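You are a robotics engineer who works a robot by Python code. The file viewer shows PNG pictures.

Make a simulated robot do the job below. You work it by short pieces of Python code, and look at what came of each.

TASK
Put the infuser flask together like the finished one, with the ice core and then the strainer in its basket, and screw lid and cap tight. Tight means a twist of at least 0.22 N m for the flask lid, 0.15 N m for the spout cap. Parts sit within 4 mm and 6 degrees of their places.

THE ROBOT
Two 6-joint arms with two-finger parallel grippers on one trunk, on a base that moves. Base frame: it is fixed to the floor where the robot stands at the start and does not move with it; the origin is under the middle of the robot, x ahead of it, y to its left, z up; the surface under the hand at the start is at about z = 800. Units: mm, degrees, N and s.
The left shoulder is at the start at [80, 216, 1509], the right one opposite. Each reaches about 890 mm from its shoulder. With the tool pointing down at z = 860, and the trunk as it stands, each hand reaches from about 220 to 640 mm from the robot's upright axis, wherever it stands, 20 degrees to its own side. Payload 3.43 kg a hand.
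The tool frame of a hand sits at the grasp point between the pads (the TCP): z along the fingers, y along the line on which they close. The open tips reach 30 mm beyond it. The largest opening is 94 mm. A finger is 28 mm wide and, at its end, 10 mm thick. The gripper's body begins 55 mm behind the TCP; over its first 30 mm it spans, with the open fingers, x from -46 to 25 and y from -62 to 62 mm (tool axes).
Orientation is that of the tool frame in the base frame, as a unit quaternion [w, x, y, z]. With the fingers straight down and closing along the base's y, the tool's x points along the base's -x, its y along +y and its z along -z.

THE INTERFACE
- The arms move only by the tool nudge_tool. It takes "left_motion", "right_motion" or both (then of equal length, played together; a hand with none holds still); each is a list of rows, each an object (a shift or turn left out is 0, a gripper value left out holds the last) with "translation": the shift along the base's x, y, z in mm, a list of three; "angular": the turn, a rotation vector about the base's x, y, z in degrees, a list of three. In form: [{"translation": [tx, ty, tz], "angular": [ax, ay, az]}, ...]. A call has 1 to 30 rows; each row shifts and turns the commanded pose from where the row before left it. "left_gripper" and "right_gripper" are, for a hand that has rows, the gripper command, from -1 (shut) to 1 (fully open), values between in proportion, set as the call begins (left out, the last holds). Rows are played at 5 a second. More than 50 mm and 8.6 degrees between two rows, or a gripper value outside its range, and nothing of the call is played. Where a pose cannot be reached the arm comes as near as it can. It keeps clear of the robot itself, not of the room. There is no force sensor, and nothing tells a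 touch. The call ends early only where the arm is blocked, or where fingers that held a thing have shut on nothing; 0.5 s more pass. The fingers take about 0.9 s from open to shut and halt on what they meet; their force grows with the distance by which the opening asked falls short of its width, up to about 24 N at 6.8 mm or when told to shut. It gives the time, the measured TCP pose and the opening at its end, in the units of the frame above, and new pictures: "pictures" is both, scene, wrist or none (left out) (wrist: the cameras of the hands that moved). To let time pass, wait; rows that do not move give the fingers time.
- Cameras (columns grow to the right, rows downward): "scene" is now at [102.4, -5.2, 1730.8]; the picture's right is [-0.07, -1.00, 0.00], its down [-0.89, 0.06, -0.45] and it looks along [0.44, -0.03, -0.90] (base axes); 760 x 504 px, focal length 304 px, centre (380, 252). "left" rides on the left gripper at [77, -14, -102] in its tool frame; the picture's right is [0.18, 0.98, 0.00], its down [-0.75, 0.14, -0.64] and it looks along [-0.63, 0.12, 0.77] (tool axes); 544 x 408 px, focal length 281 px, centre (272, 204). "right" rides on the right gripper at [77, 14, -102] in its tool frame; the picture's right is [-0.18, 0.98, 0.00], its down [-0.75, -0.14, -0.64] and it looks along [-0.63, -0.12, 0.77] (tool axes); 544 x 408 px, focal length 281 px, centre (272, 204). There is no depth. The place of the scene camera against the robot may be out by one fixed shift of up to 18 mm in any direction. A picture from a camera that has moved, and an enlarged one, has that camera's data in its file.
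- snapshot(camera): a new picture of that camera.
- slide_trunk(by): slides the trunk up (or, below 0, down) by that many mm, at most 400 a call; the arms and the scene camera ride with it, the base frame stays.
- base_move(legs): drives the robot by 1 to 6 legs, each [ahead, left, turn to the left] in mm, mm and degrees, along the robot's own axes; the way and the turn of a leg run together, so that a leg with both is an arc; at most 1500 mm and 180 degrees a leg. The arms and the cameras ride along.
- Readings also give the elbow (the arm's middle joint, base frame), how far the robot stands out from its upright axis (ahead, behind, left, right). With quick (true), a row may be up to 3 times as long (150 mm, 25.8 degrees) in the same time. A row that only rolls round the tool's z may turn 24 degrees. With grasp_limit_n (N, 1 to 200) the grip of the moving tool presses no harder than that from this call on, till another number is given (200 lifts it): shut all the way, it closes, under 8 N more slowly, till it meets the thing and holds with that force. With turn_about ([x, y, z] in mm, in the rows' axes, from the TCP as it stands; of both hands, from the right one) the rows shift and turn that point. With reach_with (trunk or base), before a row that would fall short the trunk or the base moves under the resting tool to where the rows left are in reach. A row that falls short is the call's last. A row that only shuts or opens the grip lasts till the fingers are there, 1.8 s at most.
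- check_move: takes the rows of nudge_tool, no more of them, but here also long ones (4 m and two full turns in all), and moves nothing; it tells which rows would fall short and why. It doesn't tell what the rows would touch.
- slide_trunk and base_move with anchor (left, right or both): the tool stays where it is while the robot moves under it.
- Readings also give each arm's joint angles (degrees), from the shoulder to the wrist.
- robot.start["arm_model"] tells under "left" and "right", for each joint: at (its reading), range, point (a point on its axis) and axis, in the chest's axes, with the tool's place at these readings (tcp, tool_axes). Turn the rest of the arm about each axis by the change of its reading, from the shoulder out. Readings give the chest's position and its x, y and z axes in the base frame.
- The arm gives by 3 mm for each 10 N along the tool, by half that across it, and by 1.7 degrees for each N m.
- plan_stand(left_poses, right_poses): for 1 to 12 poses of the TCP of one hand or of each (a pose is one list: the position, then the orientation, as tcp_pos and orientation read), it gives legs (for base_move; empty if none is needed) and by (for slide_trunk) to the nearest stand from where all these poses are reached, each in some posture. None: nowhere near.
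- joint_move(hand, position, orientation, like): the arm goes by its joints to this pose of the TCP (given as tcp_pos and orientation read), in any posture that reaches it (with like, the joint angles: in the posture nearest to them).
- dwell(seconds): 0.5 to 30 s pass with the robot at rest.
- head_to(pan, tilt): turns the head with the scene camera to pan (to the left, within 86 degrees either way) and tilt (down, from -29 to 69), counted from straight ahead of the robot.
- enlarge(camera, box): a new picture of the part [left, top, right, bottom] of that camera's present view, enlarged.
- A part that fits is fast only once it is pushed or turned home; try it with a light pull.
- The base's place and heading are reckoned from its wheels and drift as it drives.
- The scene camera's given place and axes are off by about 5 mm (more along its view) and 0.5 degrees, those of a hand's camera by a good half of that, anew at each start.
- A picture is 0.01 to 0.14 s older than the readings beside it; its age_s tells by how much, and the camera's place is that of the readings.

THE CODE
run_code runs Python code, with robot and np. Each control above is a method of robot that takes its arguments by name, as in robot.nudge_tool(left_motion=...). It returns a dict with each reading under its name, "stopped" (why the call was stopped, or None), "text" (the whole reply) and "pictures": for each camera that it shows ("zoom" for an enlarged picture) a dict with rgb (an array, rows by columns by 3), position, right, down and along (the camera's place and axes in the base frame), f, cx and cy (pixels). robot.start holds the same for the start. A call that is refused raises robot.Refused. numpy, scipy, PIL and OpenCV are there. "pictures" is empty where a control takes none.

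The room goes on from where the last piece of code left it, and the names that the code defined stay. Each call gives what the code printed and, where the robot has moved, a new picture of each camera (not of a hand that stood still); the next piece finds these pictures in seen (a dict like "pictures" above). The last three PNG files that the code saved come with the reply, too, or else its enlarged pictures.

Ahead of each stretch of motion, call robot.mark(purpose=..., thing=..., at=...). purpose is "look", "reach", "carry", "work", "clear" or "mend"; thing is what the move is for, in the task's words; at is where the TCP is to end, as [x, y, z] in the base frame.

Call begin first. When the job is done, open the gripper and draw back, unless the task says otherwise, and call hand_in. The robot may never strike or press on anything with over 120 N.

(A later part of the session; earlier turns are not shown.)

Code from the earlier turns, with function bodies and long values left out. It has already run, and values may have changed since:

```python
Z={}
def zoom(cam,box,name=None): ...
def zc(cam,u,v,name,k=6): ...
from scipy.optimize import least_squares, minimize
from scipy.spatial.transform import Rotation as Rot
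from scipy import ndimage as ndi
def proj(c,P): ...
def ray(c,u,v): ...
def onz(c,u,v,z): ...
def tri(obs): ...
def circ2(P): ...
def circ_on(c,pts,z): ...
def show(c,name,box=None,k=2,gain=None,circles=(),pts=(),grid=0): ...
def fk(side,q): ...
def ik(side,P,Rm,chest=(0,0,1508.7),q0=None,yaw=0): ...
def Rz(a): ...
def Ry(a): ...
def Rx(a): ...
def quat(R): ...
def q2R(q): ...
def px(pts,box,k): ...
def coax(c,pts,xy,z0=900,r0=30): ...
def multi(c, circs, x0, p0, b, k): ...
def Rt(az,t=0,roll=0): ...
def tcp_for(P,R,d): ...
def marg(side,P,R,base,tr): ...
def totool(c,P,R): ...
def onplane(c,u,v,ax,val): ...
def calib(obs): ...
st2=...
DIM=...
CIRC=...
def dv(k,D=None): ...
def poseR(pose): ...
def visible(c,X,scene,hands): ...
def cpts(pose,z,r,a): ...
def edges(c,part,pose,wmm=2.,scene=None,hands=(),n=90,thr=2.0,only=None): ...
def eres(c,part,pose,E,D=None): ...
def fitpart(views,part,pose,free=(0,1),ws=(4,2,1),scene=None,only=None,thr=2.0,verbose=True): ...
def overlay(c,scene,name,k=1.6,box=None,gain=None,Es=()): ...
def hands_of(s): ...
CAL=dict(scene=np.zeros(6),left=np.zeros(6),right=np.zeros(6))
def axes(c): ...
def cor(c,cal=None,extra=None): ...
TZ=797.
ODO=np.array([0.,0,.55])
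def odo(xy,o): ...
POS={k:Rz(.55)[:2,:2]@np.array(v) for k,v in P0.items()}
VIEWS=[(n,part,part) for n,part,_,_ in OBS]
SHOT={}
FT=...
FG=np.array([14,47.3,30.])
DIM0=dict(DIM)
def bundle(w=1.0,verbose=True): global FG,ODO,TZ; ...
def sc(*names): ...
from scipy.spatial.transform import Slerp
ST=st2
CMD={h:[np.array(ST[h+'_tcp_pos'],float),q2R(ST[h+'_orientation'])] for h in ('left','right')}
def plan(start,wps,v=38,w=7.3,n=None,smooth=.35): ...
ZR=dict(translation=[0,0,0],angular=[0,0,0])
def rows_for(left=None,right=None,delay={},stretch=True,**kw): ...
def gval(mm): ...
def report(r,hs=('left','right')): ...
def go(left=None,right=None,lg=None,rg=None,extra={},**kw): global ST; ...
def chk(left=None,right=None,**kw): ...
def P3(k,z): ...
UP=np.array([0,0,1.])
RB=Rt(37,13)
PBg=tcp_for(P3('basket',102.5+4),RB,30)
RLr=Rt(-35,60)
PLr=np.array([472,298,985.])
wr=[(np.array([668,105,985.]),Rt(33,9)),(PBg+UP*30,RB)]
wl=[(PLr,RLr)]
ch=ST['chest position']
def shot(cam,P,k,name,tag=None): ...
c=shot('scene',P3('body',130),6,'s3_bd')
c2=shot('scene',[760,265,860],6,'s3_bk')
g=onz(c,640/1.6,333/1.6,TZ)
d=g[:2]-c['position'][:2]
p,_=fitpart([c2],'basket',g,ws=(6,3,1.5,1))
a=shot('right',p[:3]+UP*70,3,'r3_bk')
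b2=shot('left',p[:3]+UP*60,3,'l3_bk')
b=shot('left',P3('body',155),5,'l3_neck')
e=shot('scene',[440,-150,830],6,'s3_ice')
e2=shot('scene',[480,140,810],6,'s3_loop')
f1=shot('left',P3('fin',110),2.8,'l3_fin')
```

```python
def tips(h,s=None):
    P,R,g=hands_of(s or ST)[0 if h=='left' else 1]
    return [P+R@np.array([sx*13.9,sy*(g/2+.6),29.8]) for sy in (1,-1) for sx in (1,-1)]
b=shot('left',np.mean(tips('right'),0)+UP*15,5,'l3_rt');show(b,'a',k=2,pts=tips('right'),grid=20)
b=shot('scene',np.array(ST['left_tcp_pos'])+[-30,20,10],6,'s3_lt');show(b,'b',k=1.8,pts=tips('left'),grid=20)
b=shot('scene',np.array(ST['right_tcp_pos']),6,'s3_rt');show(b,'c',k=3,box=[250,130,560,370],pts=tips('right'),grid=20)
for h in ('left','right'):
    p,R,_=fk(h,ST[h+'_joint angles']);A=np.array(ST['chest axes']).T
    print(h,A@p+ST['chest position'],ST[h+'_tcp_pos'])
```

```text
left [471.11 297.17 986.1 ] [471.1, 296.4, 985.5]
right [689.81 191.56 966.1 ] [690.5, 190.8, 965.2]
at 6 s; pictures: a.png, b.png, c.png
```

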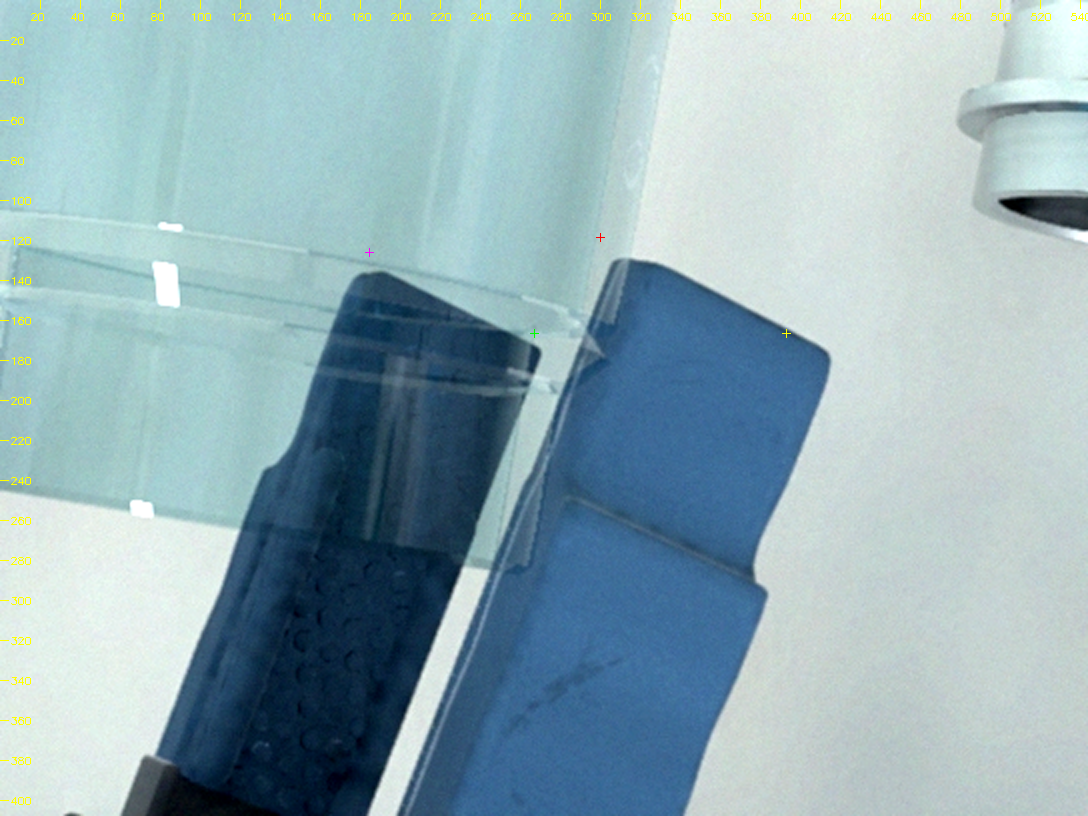

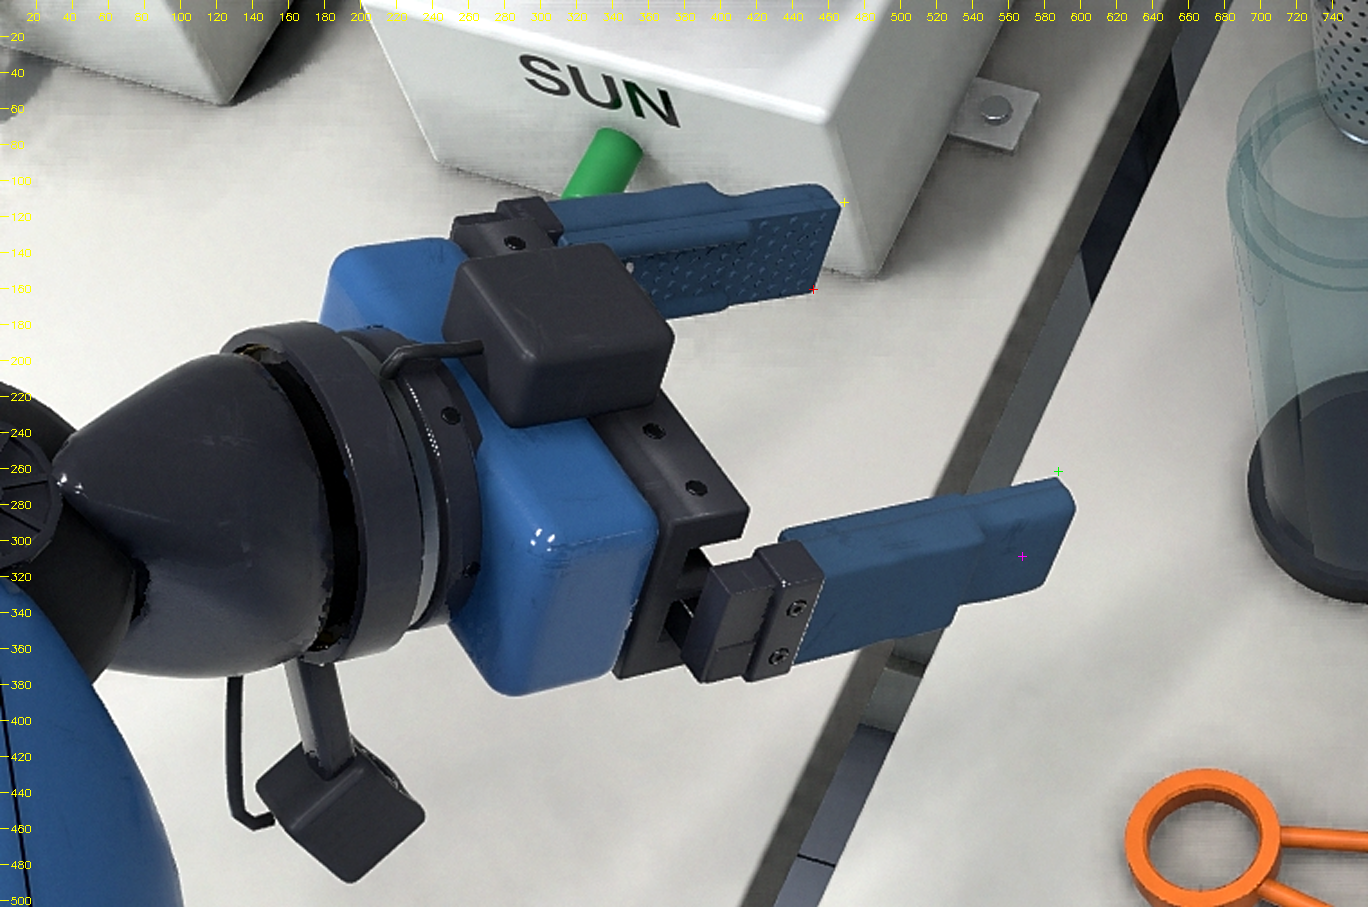

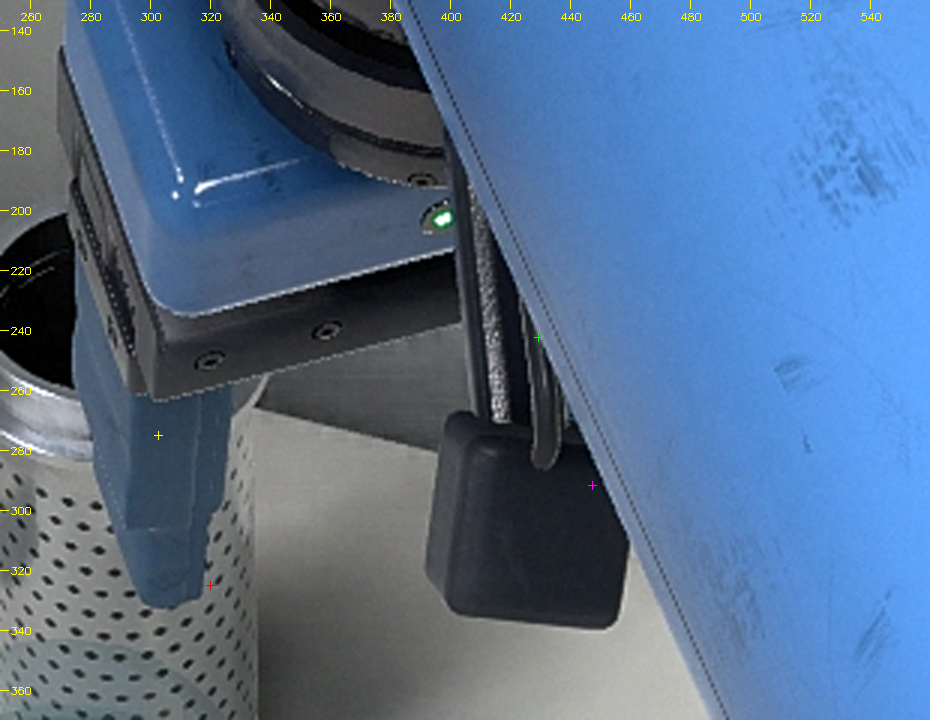

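```python
FT2=[(n,np.array(uv)/2,1 if n[0]=='r' else 0,sg) for n,uv,sg in FT]
FT2+=[('l3_rt',np.array(uv)/2,1,sg) for uv,sg in [((609,257),(1,1)),((378,271),(1,-1)),((541,350),(-1,-1))]]
FT2+=[('s3_lt',np.array(uv)/1.8,0,sg) for uv,sg in [((841,204),(-1,1)),((815,292),(1,1)),((1057,477),(-1,-1))]]
FT2+=[('s3_rt',np.array([203,597])/3+[250,130],1,(1,1))]
VIEWS+=[('l3_bk','basket','basket2'),('r3_bk','basket','basket2'),('l3_fin','lid','lid'),('l3_fin','fin','fin'),('l3_neck','body','body'),('s3_bd','body','body'),('s3_ice','ice','ice'),('s3_ice','strainer','strainer'),('s3_loop','cap','cap'),('s3_loop','loop','loop')]
SHOT[Z['l3_bk']['shot']]=np.r_[axes(Z['l3_bk']).T@[0,0,-5.5],0,0,0]
from scipy.sparse import lil_matrix
def bundle(w=1.0,verbose=True):
    global TZ,ODO,FG
    shots=sorted({Z[n]['shot'] for n,_,_ in VIEWS})
    for s in shots: SHOT.setdefault(s,np.zeros(6))
    dn=[k for k in DIM if k not in('o','b_sh','b_sr')];pn=list(POS)
    def pose_of(n,inst,POS,TZ,ODO): 
        xy=POS[inst]
        return np.r_[odo(xy,ODO) if Z[n]['shot'] in('scene0','left0','right0') else xy,TZ]
    Es=[edges(cor(Z[n],extra=SHOT[Z[n]['shot']]),part,pose_of(n,inst,POS,TZ,ODO),w,hands=Z[n]['hands'],n=60) for n,part,inst in VIEWS]
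    x0=np.r_[TZ,ODO,FG,CAL['scene'],CAL['left'],CAL['right'],[DIM[k] for k in dn],np.ravel([POS[k] for k in pn]),np.ravel([SHOT[s] for s in shots])]
    def un(x):
        i=25;D=dict(DIM);D.update(zip(dn,x[i:i+len(dn)]));i+=len(dn);P=dict(zip(pn,x[i:i+2*len(pn)].reshape(-1,2)));i+=2*len(pn)
        return x[0],x[1:4],x[4:7],dict(scene=x[7:13],left=x[13:19],right=x[19:25]),D,P,dict(zip(shots,x[i:].reshape(-1,6)))
    cache={}
    def f(x):
        T,O,F,C,D,P,SH=un(x);out=[]
        for j,((n,part,inst),E) in enumerate(zip(VIEWS,Es)):
            if len(E)==0: continue
            ps=pose_of(n,inst,P,T,O)
            key=(j,*ps,*(C[Z[n]['cam']]+SH[Z[n]['shot']]),*[dv(k,D) for cc in CIRC[part] for k in cc[:2]])
            if key not in cache:
                e=eres(cor(Z[n],C,SH[Z[n]['shot']]),part,ps,E,D)/.25
                cache[key]=np.sign(e)*np.sqrt(np.log1p(e*e))*.5
            out.append(cache[key])
        for n,uv,hi,sg in FT2:
            c=cor(Z[n],C,SH[Z[n]['shot']]);Pp,Rr,g=Z[n]['hands'][hi];X=Pp+Rr@((F+[0,(g-94.1)/2,0])*[*sg,1])
            out.append((proj(c,X)[0]-uv)/c['f']*((X-c['position'])@c['along'])/.6)
        out+=[(F-[14,47.3,29.5])/[.3,.7,1.5],C['scene']/[12,12,12,.5,.5,.5],C['left']/[3,3,4,.3,.3,.3],C['right']/[3,3,4,.3,.3,.3],np.array([(D[k]-DIM0[k])/2 for k in dn])]
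        out+=[SH[s]/([.6,.6,.6,.1,.1,.1] if s[0]!='s' else [.3,.3,.3,.03,.03,.03]) for s in shots]
        return np.concatenate(out)
    s=least_squares(f,x0,max_nfev=25,x_scale='jac')
    TZ,ODO,FG,C,D,P,SH=un(s.x);CAL.update(C);DIM.update(D);POS.update(P);SHOT.update(SH)
    if verbose:
        sd=un(np.sqrt(np.diag(np.linalg.inv(s.jac.T@s.jac))))
        print('TZ',TZ,sd[0],'ODO',ODO,'FG',FG)
        for k in CAL: print(k,CAL[k],sd[3][k])
        print({k:round(float(v),1) for k,v in DIM.items()});print({k:np.round(v,1).tolist() for k,v in POS.items()})
        for k in SH: print(k,SH[k])
bundle(2,False);bundle(.8)
cs=lambda n:cor(Z[n],extra=SHOT.get(Z[n]['shot']))
overlay(cs('l3_bk'),{'basket':P3('basket2',0)},'a',k=2);overlay(cs('l3_neck'),sc('body'),'b',k=2);overlay(cs('r3_bk'),{'basket':P3('basket2',0)},'c',k=2)
```

```text
TZ 802.5860484038476 0.6222627594612727 ODO [-1.09 -0.93  0.56] FG [14.04 48.58 28.92]
scene [-3.83 -4.68  5.74  0.39 -0.04  0.1 ] [0.81 0.79 1.21 0.05 0.05 0.06]
left [-3.85 -0.5  -3.13  0.01  0.17  0.08] [0.6  0.66 0.73 0.09 0.1  0.09]
right [ 0.67 -1.28 -5.88  0.02  0.07  0.02] [0.52 0.5  0.78 0.08 0.09 0.08]
{'o': 0.0, 'b_r': 37.8, 'b_h': 8.8, 'b_H': 168.4, 'b_nr': 28.9, 'b_ni': 25.4, 'b_sh': 147.0, 'b_sr': 33.0, 's_h': 58.3, 's_ro': 37.8, 's_ri': 33.6, 'k_r': 24.5, 'k_ri': 20.9, 'k_h': 110.5, 'k_fh': 101.4, 'k_fr': 28.2, 'k_b': 0.4, 'i_r': 19.4, 'i_b': 3.2, 'i_h': 79.5, 'i_h2': 82.6, 'i_r2': 16.5, 'i_h3': 98.4, 'i_rk': 6.6, 't_r': 24.3, 't_h': 7.3, 't_rk': 7.3, 't_h2': 20.6, 'l_r': 34.4, 'l_h': 36.4, 'l_rs': 14.1, 'l_h2': 65.1, 'l_ri': 11.3, 'l_rb': 34.5, 'c_r': 19.5, 'c_h': 19.8, 'c_rb': 19.5, 'p_r': 21.4, 'p_ri': 16.1, 'p_h': 9.8}
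{'body': [592.8, 211.3], 'basket': [695.5, 195.2], 'sleeve': [506.9, -87.8], 'ice': [362.2, -112.2], 'strainer': [439.2, -205.1], 'lid': [715.2, -74.2], 'cap': [503.2, 71.3], 'loop': [466.6, 217.8], 'fin': [670.4, -263.4], 'basket2': [738.8, 256.1]}
left0 [ 0.21  1.08 -0.05  0.05  0.08  0.05]
left6.3 [-0.36 -1.1  -0.02 -0.05 -0.06 -0.04]
right0 [ 0.05  0.08  0.64 -0.04 -0.02 -0.03]
right1 [ 0.15 -0.27 -0.17  0.03  0.06  0.01]
right2 [ 0.42 -0.28 -0.1   0.03  0.03  0.03]
right6.3 [-0.59  0.42 -0.51 -0.02 -0.06 -0.01]
scene0 [-0.07  0.14 -0.14 -0.01 -0.    0.  ]
scene2 [ 0.04 -0.09  0.12  0.    0.    0.01]
scene6.3 [ 0.02 -0.05  0.03  0.   -0.   -0.01]
at 6 s; pictures: a.png, b.png, c.png
```

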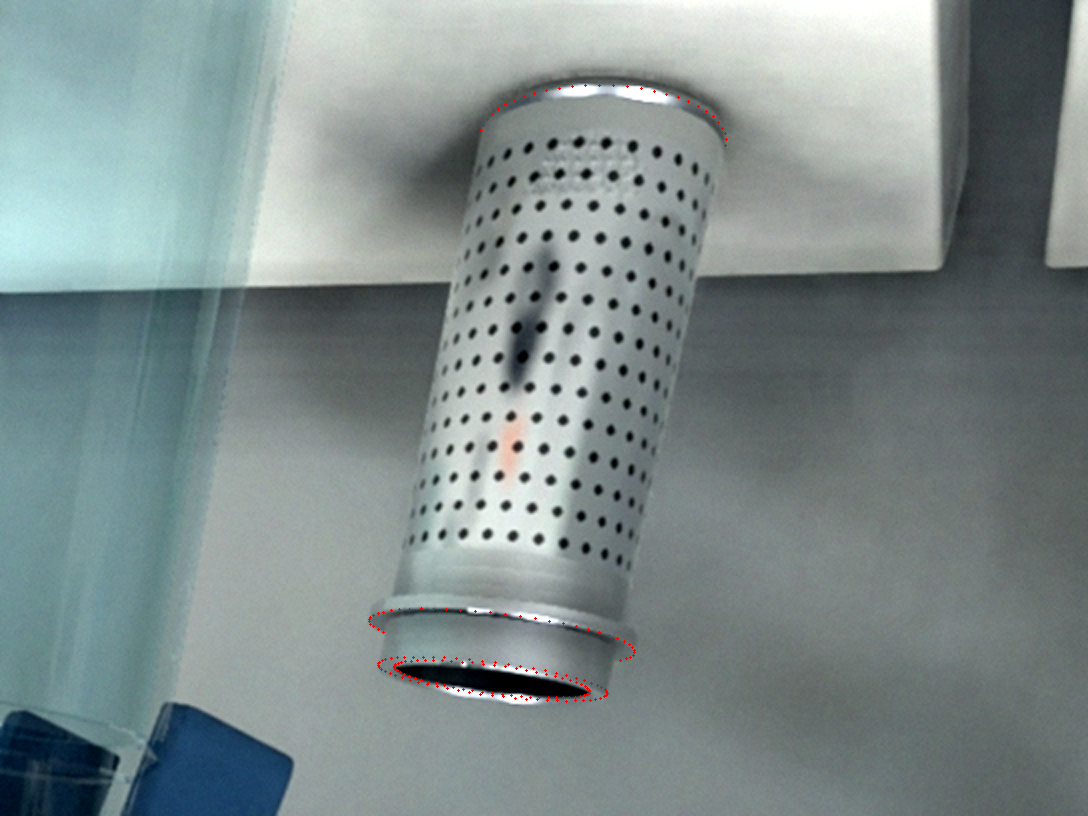

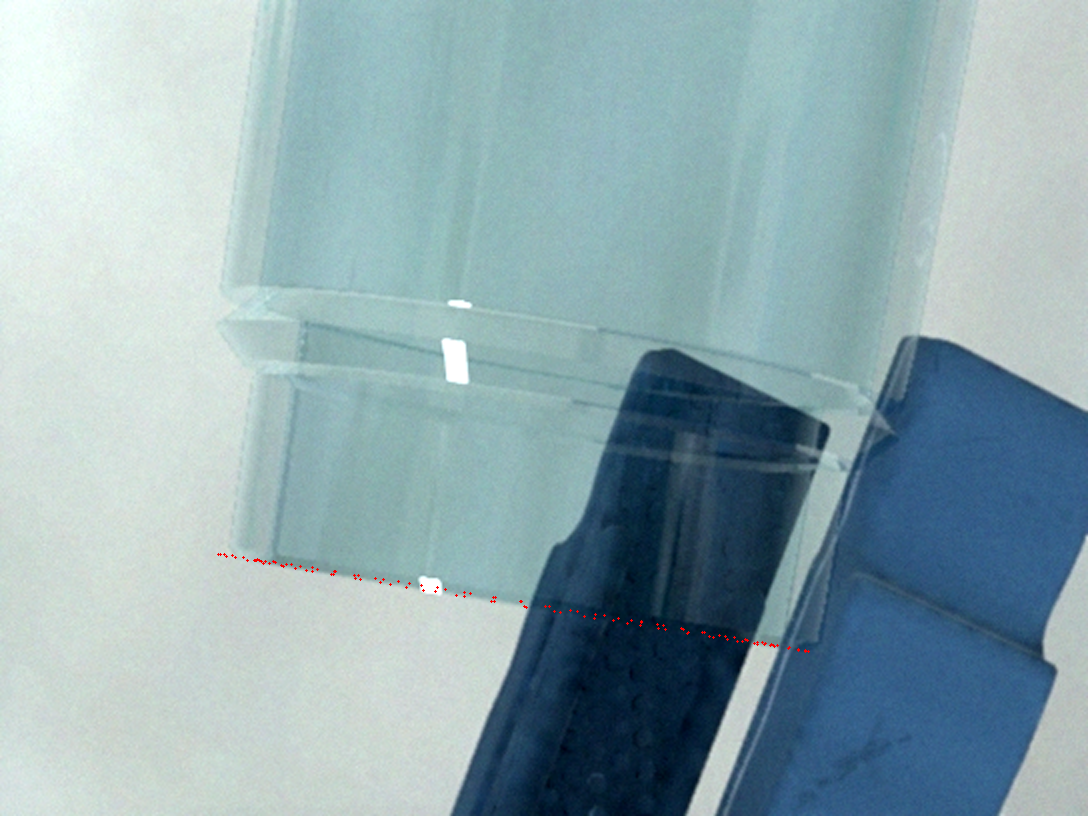

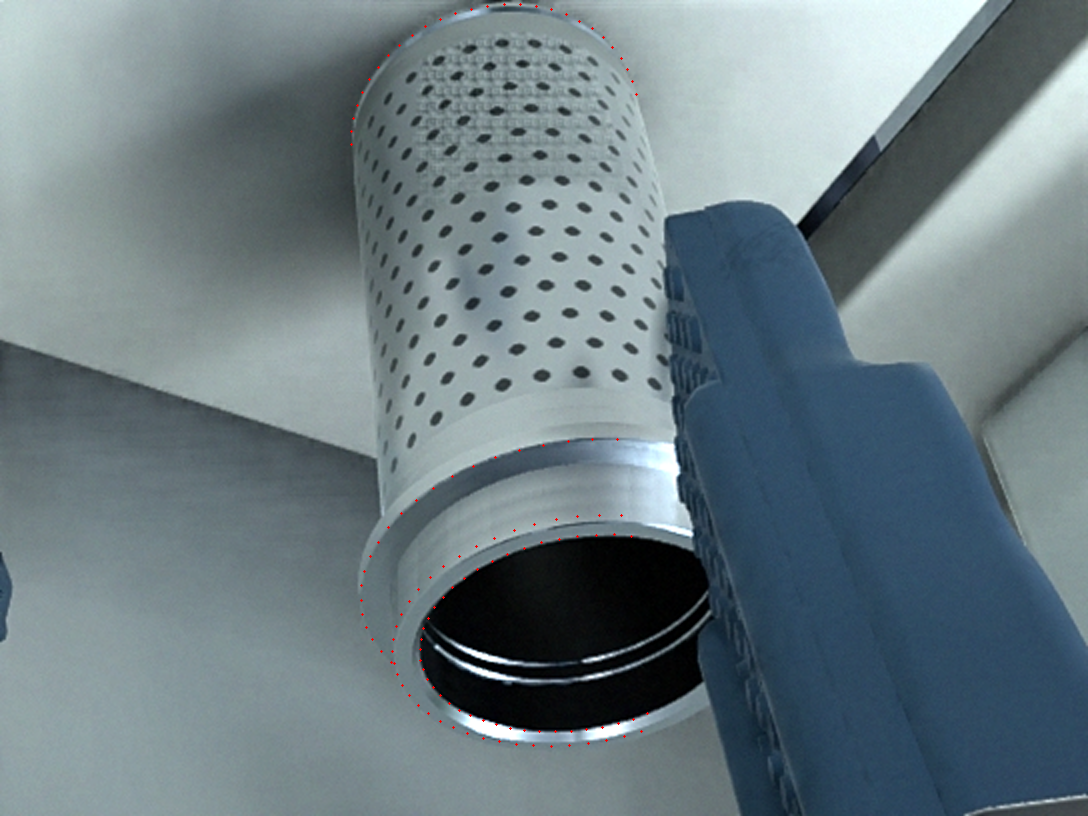

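```python
def hd(az): return np.array([np.cos(np.radians(az)),np.sin(np.radians(az)),0])
def sync(h,k=.6):
    P=np.array(ST[h+'_tcp_pos']);R=q2R(ST[h+'_orientation'])
    CMD[h]=[CMD[h][0]+k*(P-CMD[h][0]),Rot.from_rotvec(k*Rot.from_matrix(R@CMD[h][1].T).as_rotvec()).as_matrix()@CMD[h][1]]
sync('left');sync('right')
RB=Rt(54,34)
PBg=P3('basket2',102.8)-3*hd(54)-RB@[14,0,30]
print(PBg,ik('right',PBg,RB,ch,yaw=22.65))
wr=[(PBg+UP*28-6*hd(54),RB),(PBg+UP*1,RB)]
a,_=rows_for(right=wr,v=28);t=robot.check_move(**a)['text'];print(t)
if 'every row' in t:
    robot.mark(purpose='reach',thing='basket',at=PBg.round(1).tolist())
    go(right=wr,v=28)
    a=shot('right',P3('basket2',85),2,'r4_bk');b=shot('left',P3('basket2',100),5,'l4_bk')
    fitpart([a],'basket',P3('basket2',0),free=(0,1,2));fitpart([b],'basket',P3('basket2',0),free=(0,1,2))
    overlay(a,{'basket':P3('basket2',0)},'a');show(b,'b',k=2,pts=tips('right'))
```

```text
[734.   249.47 938.09] (array([-13.1,  53.7,   0. ,  21.5,  14.7, -43.5, -26.1]), 0.0)
every row is in reach
right [734.3 249.7 940.9] err [0.3  0.23 1.81] [ 0.14 -0.19  0.4 ] gap 64.1 q [-13.1, 52.3, 0.0, 24.9, 14.5, -45.3, -26.0]
t 8.1 chest [13.8, -32.3, 1409.2] stopped None
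{"right joints allow a turn about the tool's z of": [190.0, -140.0]}
basket [738.71 255.03 801.77   0.     0.  ] n [232] med 0.17
basket [714.97 265.4  807.54   0.     0.  ] n [122] med 0.25
at 8 s; pictures: scene, right, a.png, b.png
```

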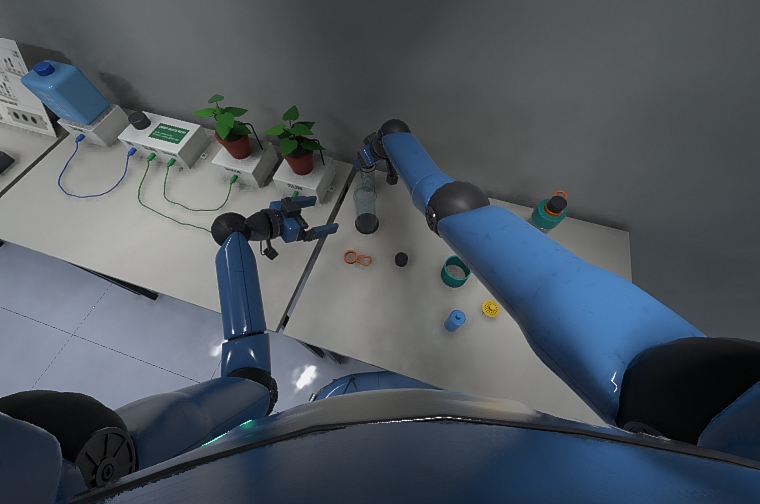

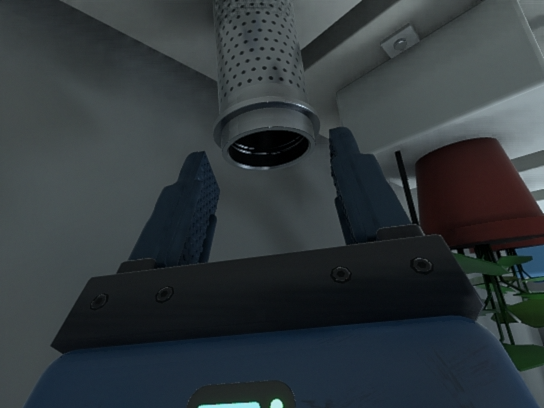

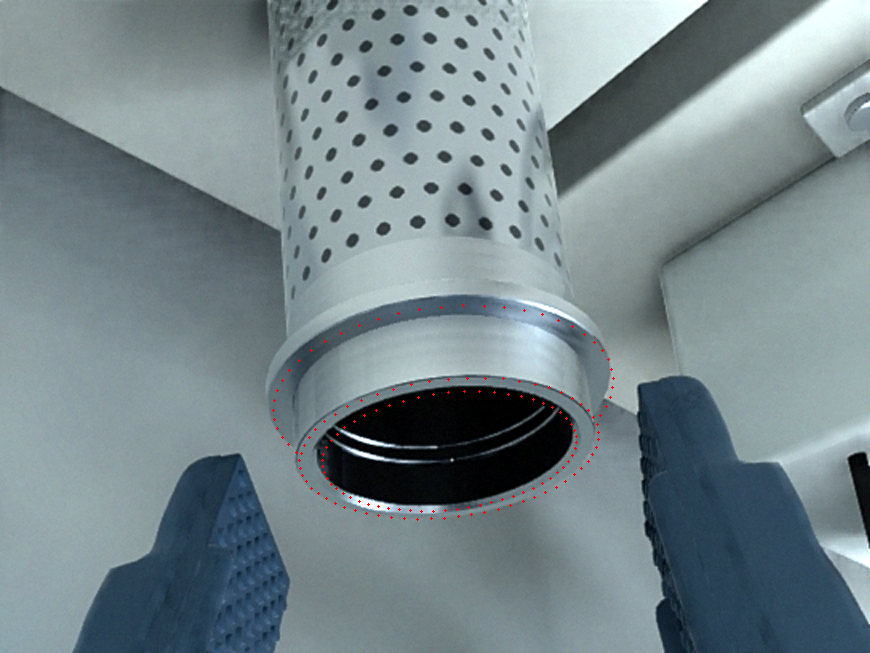

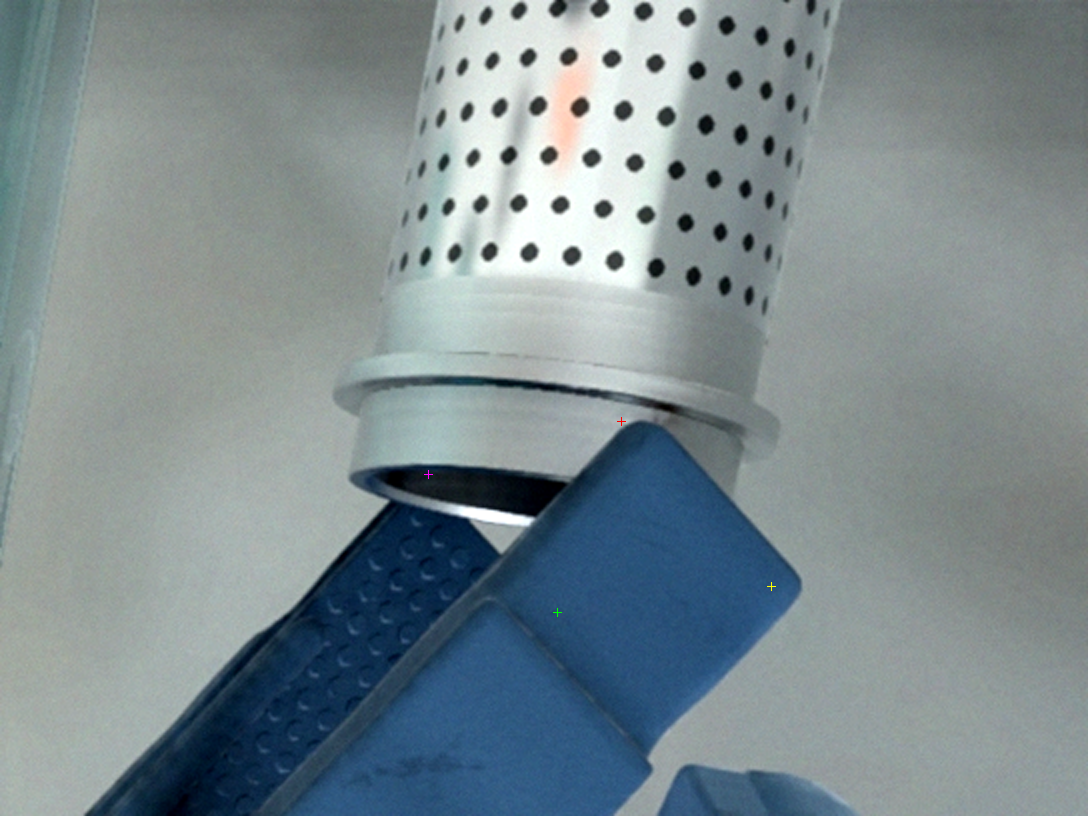

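```python
def rel(h,d,R=None): return (CMD[h][0]+np.array(d,float),CMD[h][1] if R is None else R)
go(right=[rel('right',[-.3,-.5,-3.3])])
go(right=[],rg=0)
a=shot('right',P3('basket2',85),2,'r5_bk');b=shot('left',P3('basket2',70),3,'l5_bk')
fitpart([a,b],'basket',P3('basket2',0),free=(0,1,2,3,4),ws=(2,1))
overlay(a,{'basket':P3('basket2',0)},'a');overlay(b,{'basket':P3('basket2',0)},'b',k=2)
```

```text
right [732.9 249.8 935.5] err [-0.8   0.83 -0.29] [ 0.05 -0.24  0.37] gap 64.1 q [-13.2, 52.9, 0.0, 23.0, 14.7, -44.1, -26.2]
t 9.4 chest [13.9, -32.3, 1409.2] stopped None
{"right joints allow a turn about the tool's z of": [190.0, -140.0]}
right [733.2 249.3 935.9] err [-0.5   0.33  0.11] [ 0.17 -0.17  0.3 ] gap 47.7 q [-13.1, 53.0, 0.0, 22.8, 15.0, -44.0, -26.4]
t 10.6 chest [13.7, -32.4, 1409.2] stopped None
{"right joints allow a turn about the tool's z of": [190.0, -140.0]}
basket [733.69 254.63 802.95  -0.87   1.58] n [133, 103] med 0.34
at 11 s; pictures: scene, right, a.png, b.png
```

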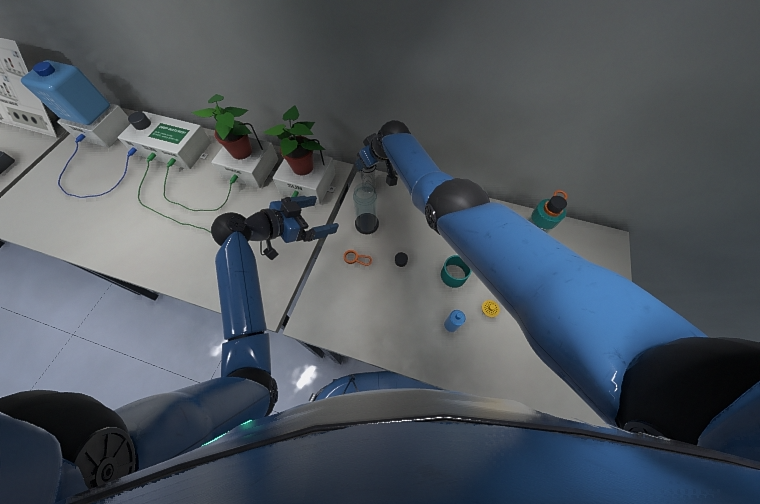

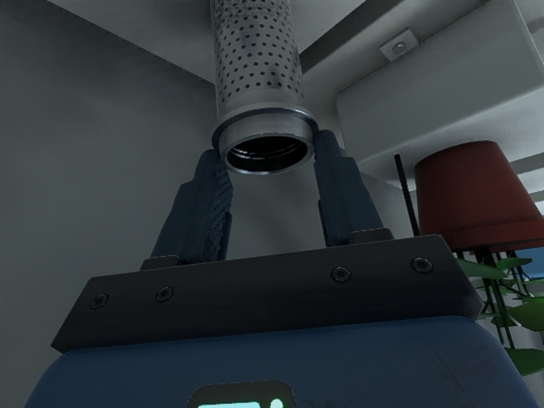

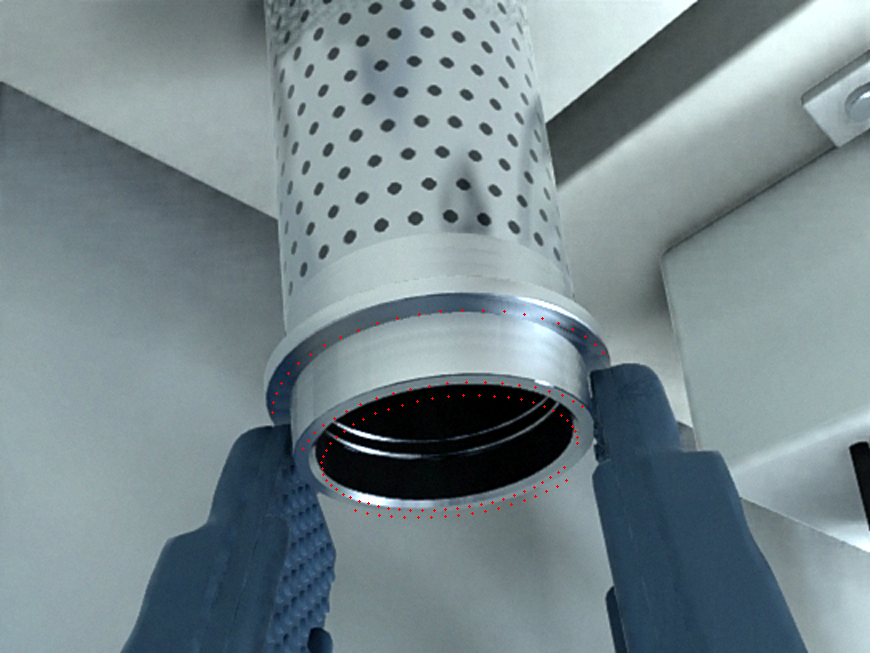

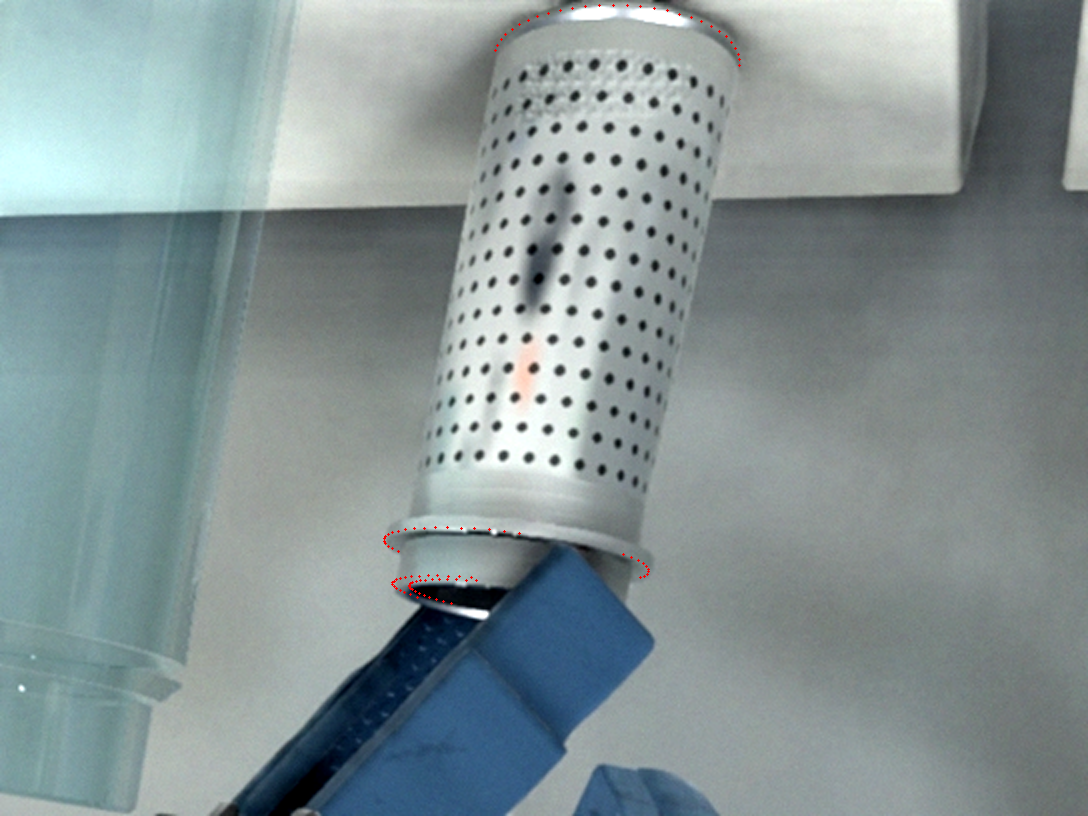

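```python
LIMB=dict(body=[(20,140,'b_sr'),(154,166,'b_nr')],basket=[(4,95,'k_r')],sleeve=[(3,56,'s_ro')],ice=[(6,77,'i_r')],lid=[(3,33,'l_r'),(42,62,'l_rs')],cap=[(2,17,'c_r')])
DIM['b_sr']=32.6
_edges0,_eres0=edges,eres
def search(c,X,t,wmm,thr):
    im=c['_sm'];H,W=im.shape[:2];q=proj(c,X)[0];N=np.array([-t[1],t[0]])
    w=max(2.5,wmm*c['f']/((X-c['position'])@c['along']));s=np.arange(-w-1,w+1.01,.25);S=q+s[:,None]*N
    if S.min()<2 or S[:,0].max()>W-2 or S[:,1].max()>H-2: return None
    pr=sum(np.stack([ndi.map_coordinates(im[...,k],[S[:,1]-.5+j*t[1],S[:,0]-.5+j*t[0]],order=1) for k in range(3)],1) for j in (-4,-2,0,2,4))/5
    g=np.linalg.norm(pr[8:]-pr[:-8],axis=1)/2;ss=s[4:-4]
    pk=[j for j in range(1,len(g)-1) if g[j]>=g[j-1] and g[j]>g[j+1] and g[j]>thr]
    if not pk: return None
    j=max(pk,key=lambda j:g[j]*np.exp(-.5*(ss[j]/w)**2*1.5));return (*(q+ss[j]*N),*N)
def edges(c,part,pose,wmm=2.,scene=None,hands=(),n=90,thr=2.0,only=None):
    E=[tuple(e) for e in _edges0(c,part,pose,wmm,scene,hands,n,thr,only)]
    R=poseR(pose);ax=R[:,2];cl=R.T@(c['position']-np.array(pose[:3]));D=np.hypot(*cl[:2]);a0=np.arctan2(cl[1],cl[0]);sc_=dict(scene or {});sc_[part]=pose
    for li,(z0,z1,rk) in enumerate(LIMB.get(part,[])):
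        if only is not None and 100+li not in only: continue
        r=dv(rk)
        if D<r+5: continue
        for sg in (1,-1):
            a=a0+sg*np.arccos(r/D);zs=np.linspace(z0,z1,int(np.clip((z1-z0)/2,5,n/3)))
            mk=lambda r:np.c_[np.full_like(zs,r*np.cos(a)),np.full_like(zs,r*np.sin(a)),zs]@R.T+np.array(pose[:3])
            X=mk(r);ok=visible(c,mk(r+.4),sc_,hands)&((X-c['position'])@c['along']>20)
            for x in X[ok]:
                t=(proj(c,x+ax)-proj(c,x))[0];t/=np.linalg.norm(t);e=search(c,x,t,wmm,thr/2)
                if e: E.append((100+li,a,*e))
    return np.array(E).reshape(-1,6)
def eres(c,part,pose,E,D=None):
    res=np.zeros(len(E));m=E[:,0]<100
    if m.any(): res[m]=_eres0(c,part,pose,E[m],D)
    if (~m).any():
        e=E[~m];d=c['along']+np.outer((e[:,2]-c['cx'])/c['f'],c['right'])+np.outer((e[:,3]-c['cy'])/c['f'],c['down'])
        nn=np.cross(d,poseR(pose)[:,2]);nn/=np.linalg.norm(nn,axis=1,keepdims=True)
        res[~m]=np.abs(nn@(np.array(pose[:3])-c['position']))-np.array([dv(LIMB[part][int(i)-100][2],D) for i in e[:,0]])
    return res
def tcp(h): return np.array(ST[h+'_tcp_pos'],float)
p0,_=fitpart([cs('r5_bk')],'basket',P3('basket2',0),free=(0,1,2),ws=(2,1),only=[1,2,3]);offB=p0[:3]-tcp('right')
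PBh=np.r_[POS['body']-offB[:2],TZ+168.4+7-offB[2]]
robot.mark(purpose='carry',thing='basket',at=(PBh-UP*106).round(1).tolist())
go(right=[rel('right',[-3,-3,22])])
a=shot('right',tcp('right')+offB+UP*85,2,'r6_bk');b=shot('left',tcp('right')+offB+UP*55,3,'l6_bk')
p1,_=fitpart([a],'basket',tcp('right')+offB,free=(0,1,2),ws=(2,1),only=[1,2,3]);slip=p1[:3]-tcp('right')-offB;print('slip',slip)
if np.linalg.norm(slip)<1.5 and ST['right_finger_gap']>46.5:
    go(right=[(np.array([700,238,PBh[2]+6]),RB),(PBh+UP*6+[20,5,0],RB),(PBh,RB)],v=34)
    a=shot('right',tcp('right')+offB+UP*50,1.5,'r7_bk');b=shot('left',P3('body',190),3,'l7_bk');c=shot('scene',P3('body',160),6,'s7_bk')
    overlay(c,{'basket':tcp('right')+offB,**sc('body')},'c')
overlay(a,{'basket':tcp('right')+offB,**sc('body')},'a');overlay(b,{'basket':tcp('right')+offB,**sc('body')},'b',k=2)
```

```text
basket [740.54 260.68 799.21   0.     0.  ] n [151] med 0.32
right [730.4 246.9 957.3] err [-0.3   0.93 -0.49] [ 0.09 -0.09  0.41] gap 47.7 q [-13.0, 47.5, 0.0, 37.7, 12.9, -53.2, -23.5]
t 11.7 chest [14.1, -32.2, 1409.2] stopped None
{"right joints allow a turn about the tool's z of": [190.0, -150.0]}
basket [739.2  259.8  818.52   0.     0.  ] n [154] med 0.37
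slip [ 1.46  1.52 -2.1 ]
at 12 s; pictures: scene, right, a.png, b.png
```

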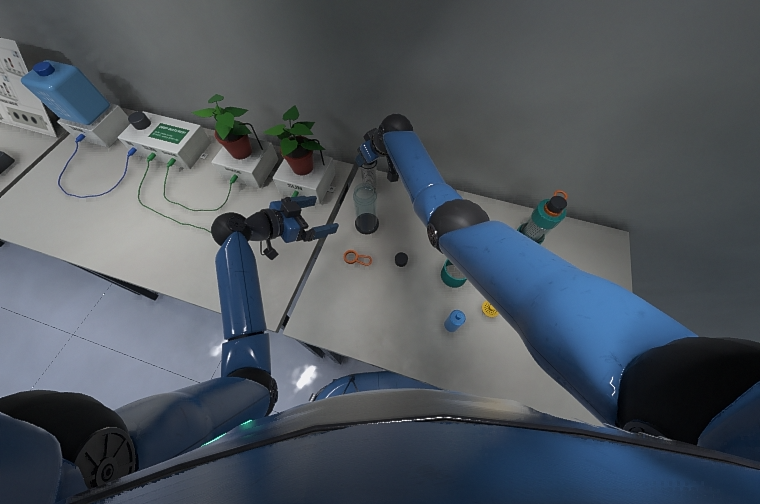

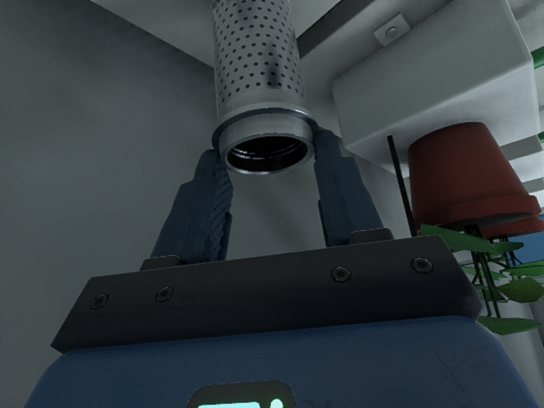

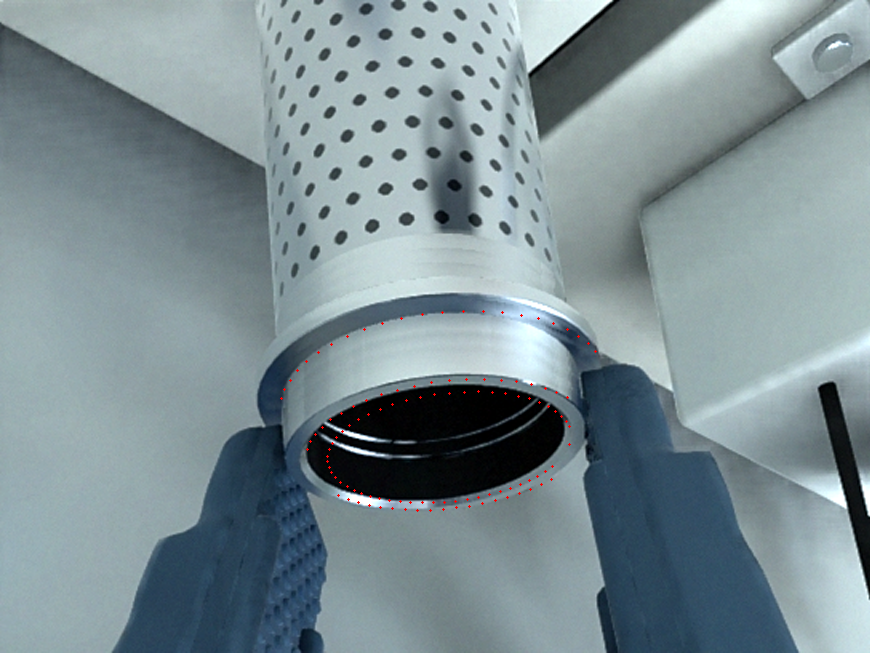

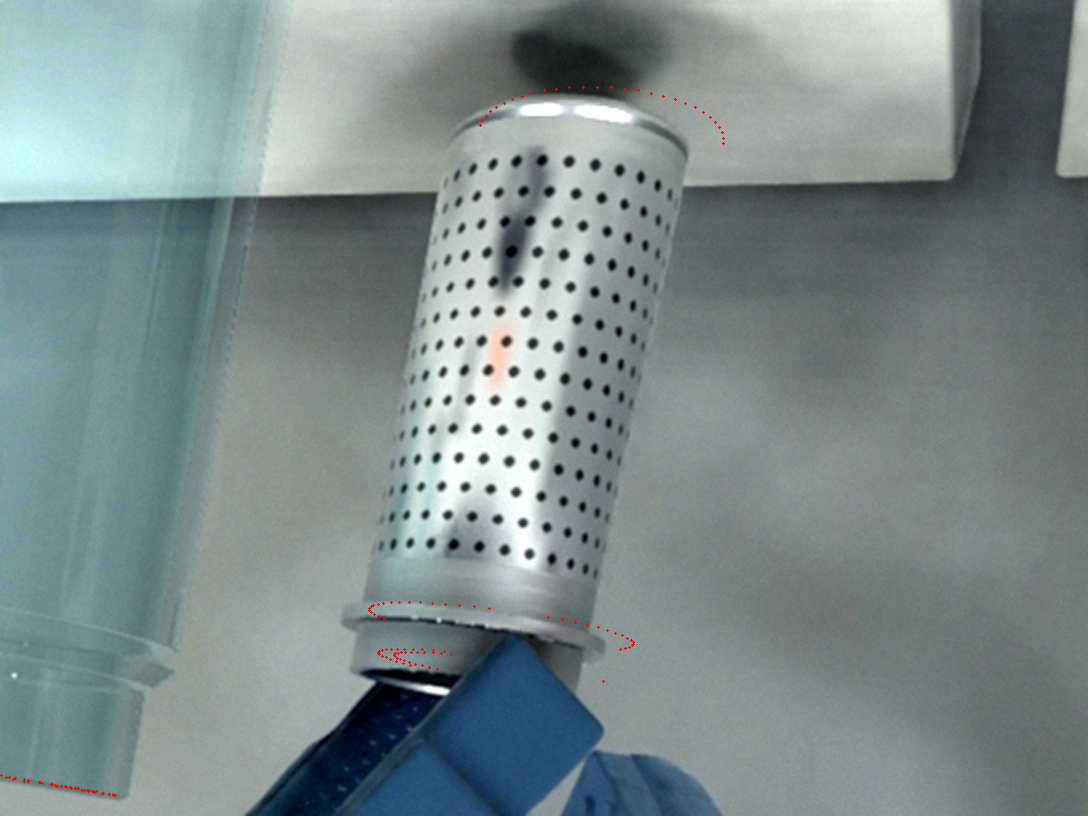

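```python
g=P3('basket2',0)+[-3,-3,21.5]
p1,Es=fitpart([a,b],'basket',g,free=(0,1,2,3,4),ws=(2,1,.6),only=[2,100])
offB=p1[:3]-tcp('right');print(offB)
if np.linalg.norm(p1[:3]-g)<3:
    PBh=np.r_[POS['body']-offB[:2],TZ+168.4+6-offB[2]]
    go(right=[(np.array([700,238,PBh[2]+6]),RB),(PBh+UP*6+[20,5,0],RB),(PBh,RB)],v=34)
    a=shot('right',tcp('right')+offB+UP*50,1.5,'r7_bk');b=shot('left',P3('body',190),3,'l7_bk');c=shot('scene',P3('body',160),6,'s7_bk')
    overlay(c,{'basket':tcp('right')+offB,**sc('body')},'c')
overlay(a,{'basket':tcp('right')+offB,**sc('body')},'a');overlay(b,{'basket':tcp('right')+offB,**sc('body')},'b',k=2)
```

```text
basket [735.5  252.73 822.21   0.11   0.18] n [124, 65] med 0.14
[   5.1     5.83 -135.09]
right [ 587.6  206.1 1113.1] err [-0.13  0.65  1.03] [ 0.09 -0.09  0.41] gap 47.7 q [-19.3, 28.0, 0.0, 102.2, 6.9, -96.5, -9.5]
t 14.0 chest [13.7, -32.3, 1409.2] stopped None
{"right joints allow a turn about the tool's z of": [180.0, -160.0]}
at 14 s; pictures: scene, right, c.png, a.png, b.png
```

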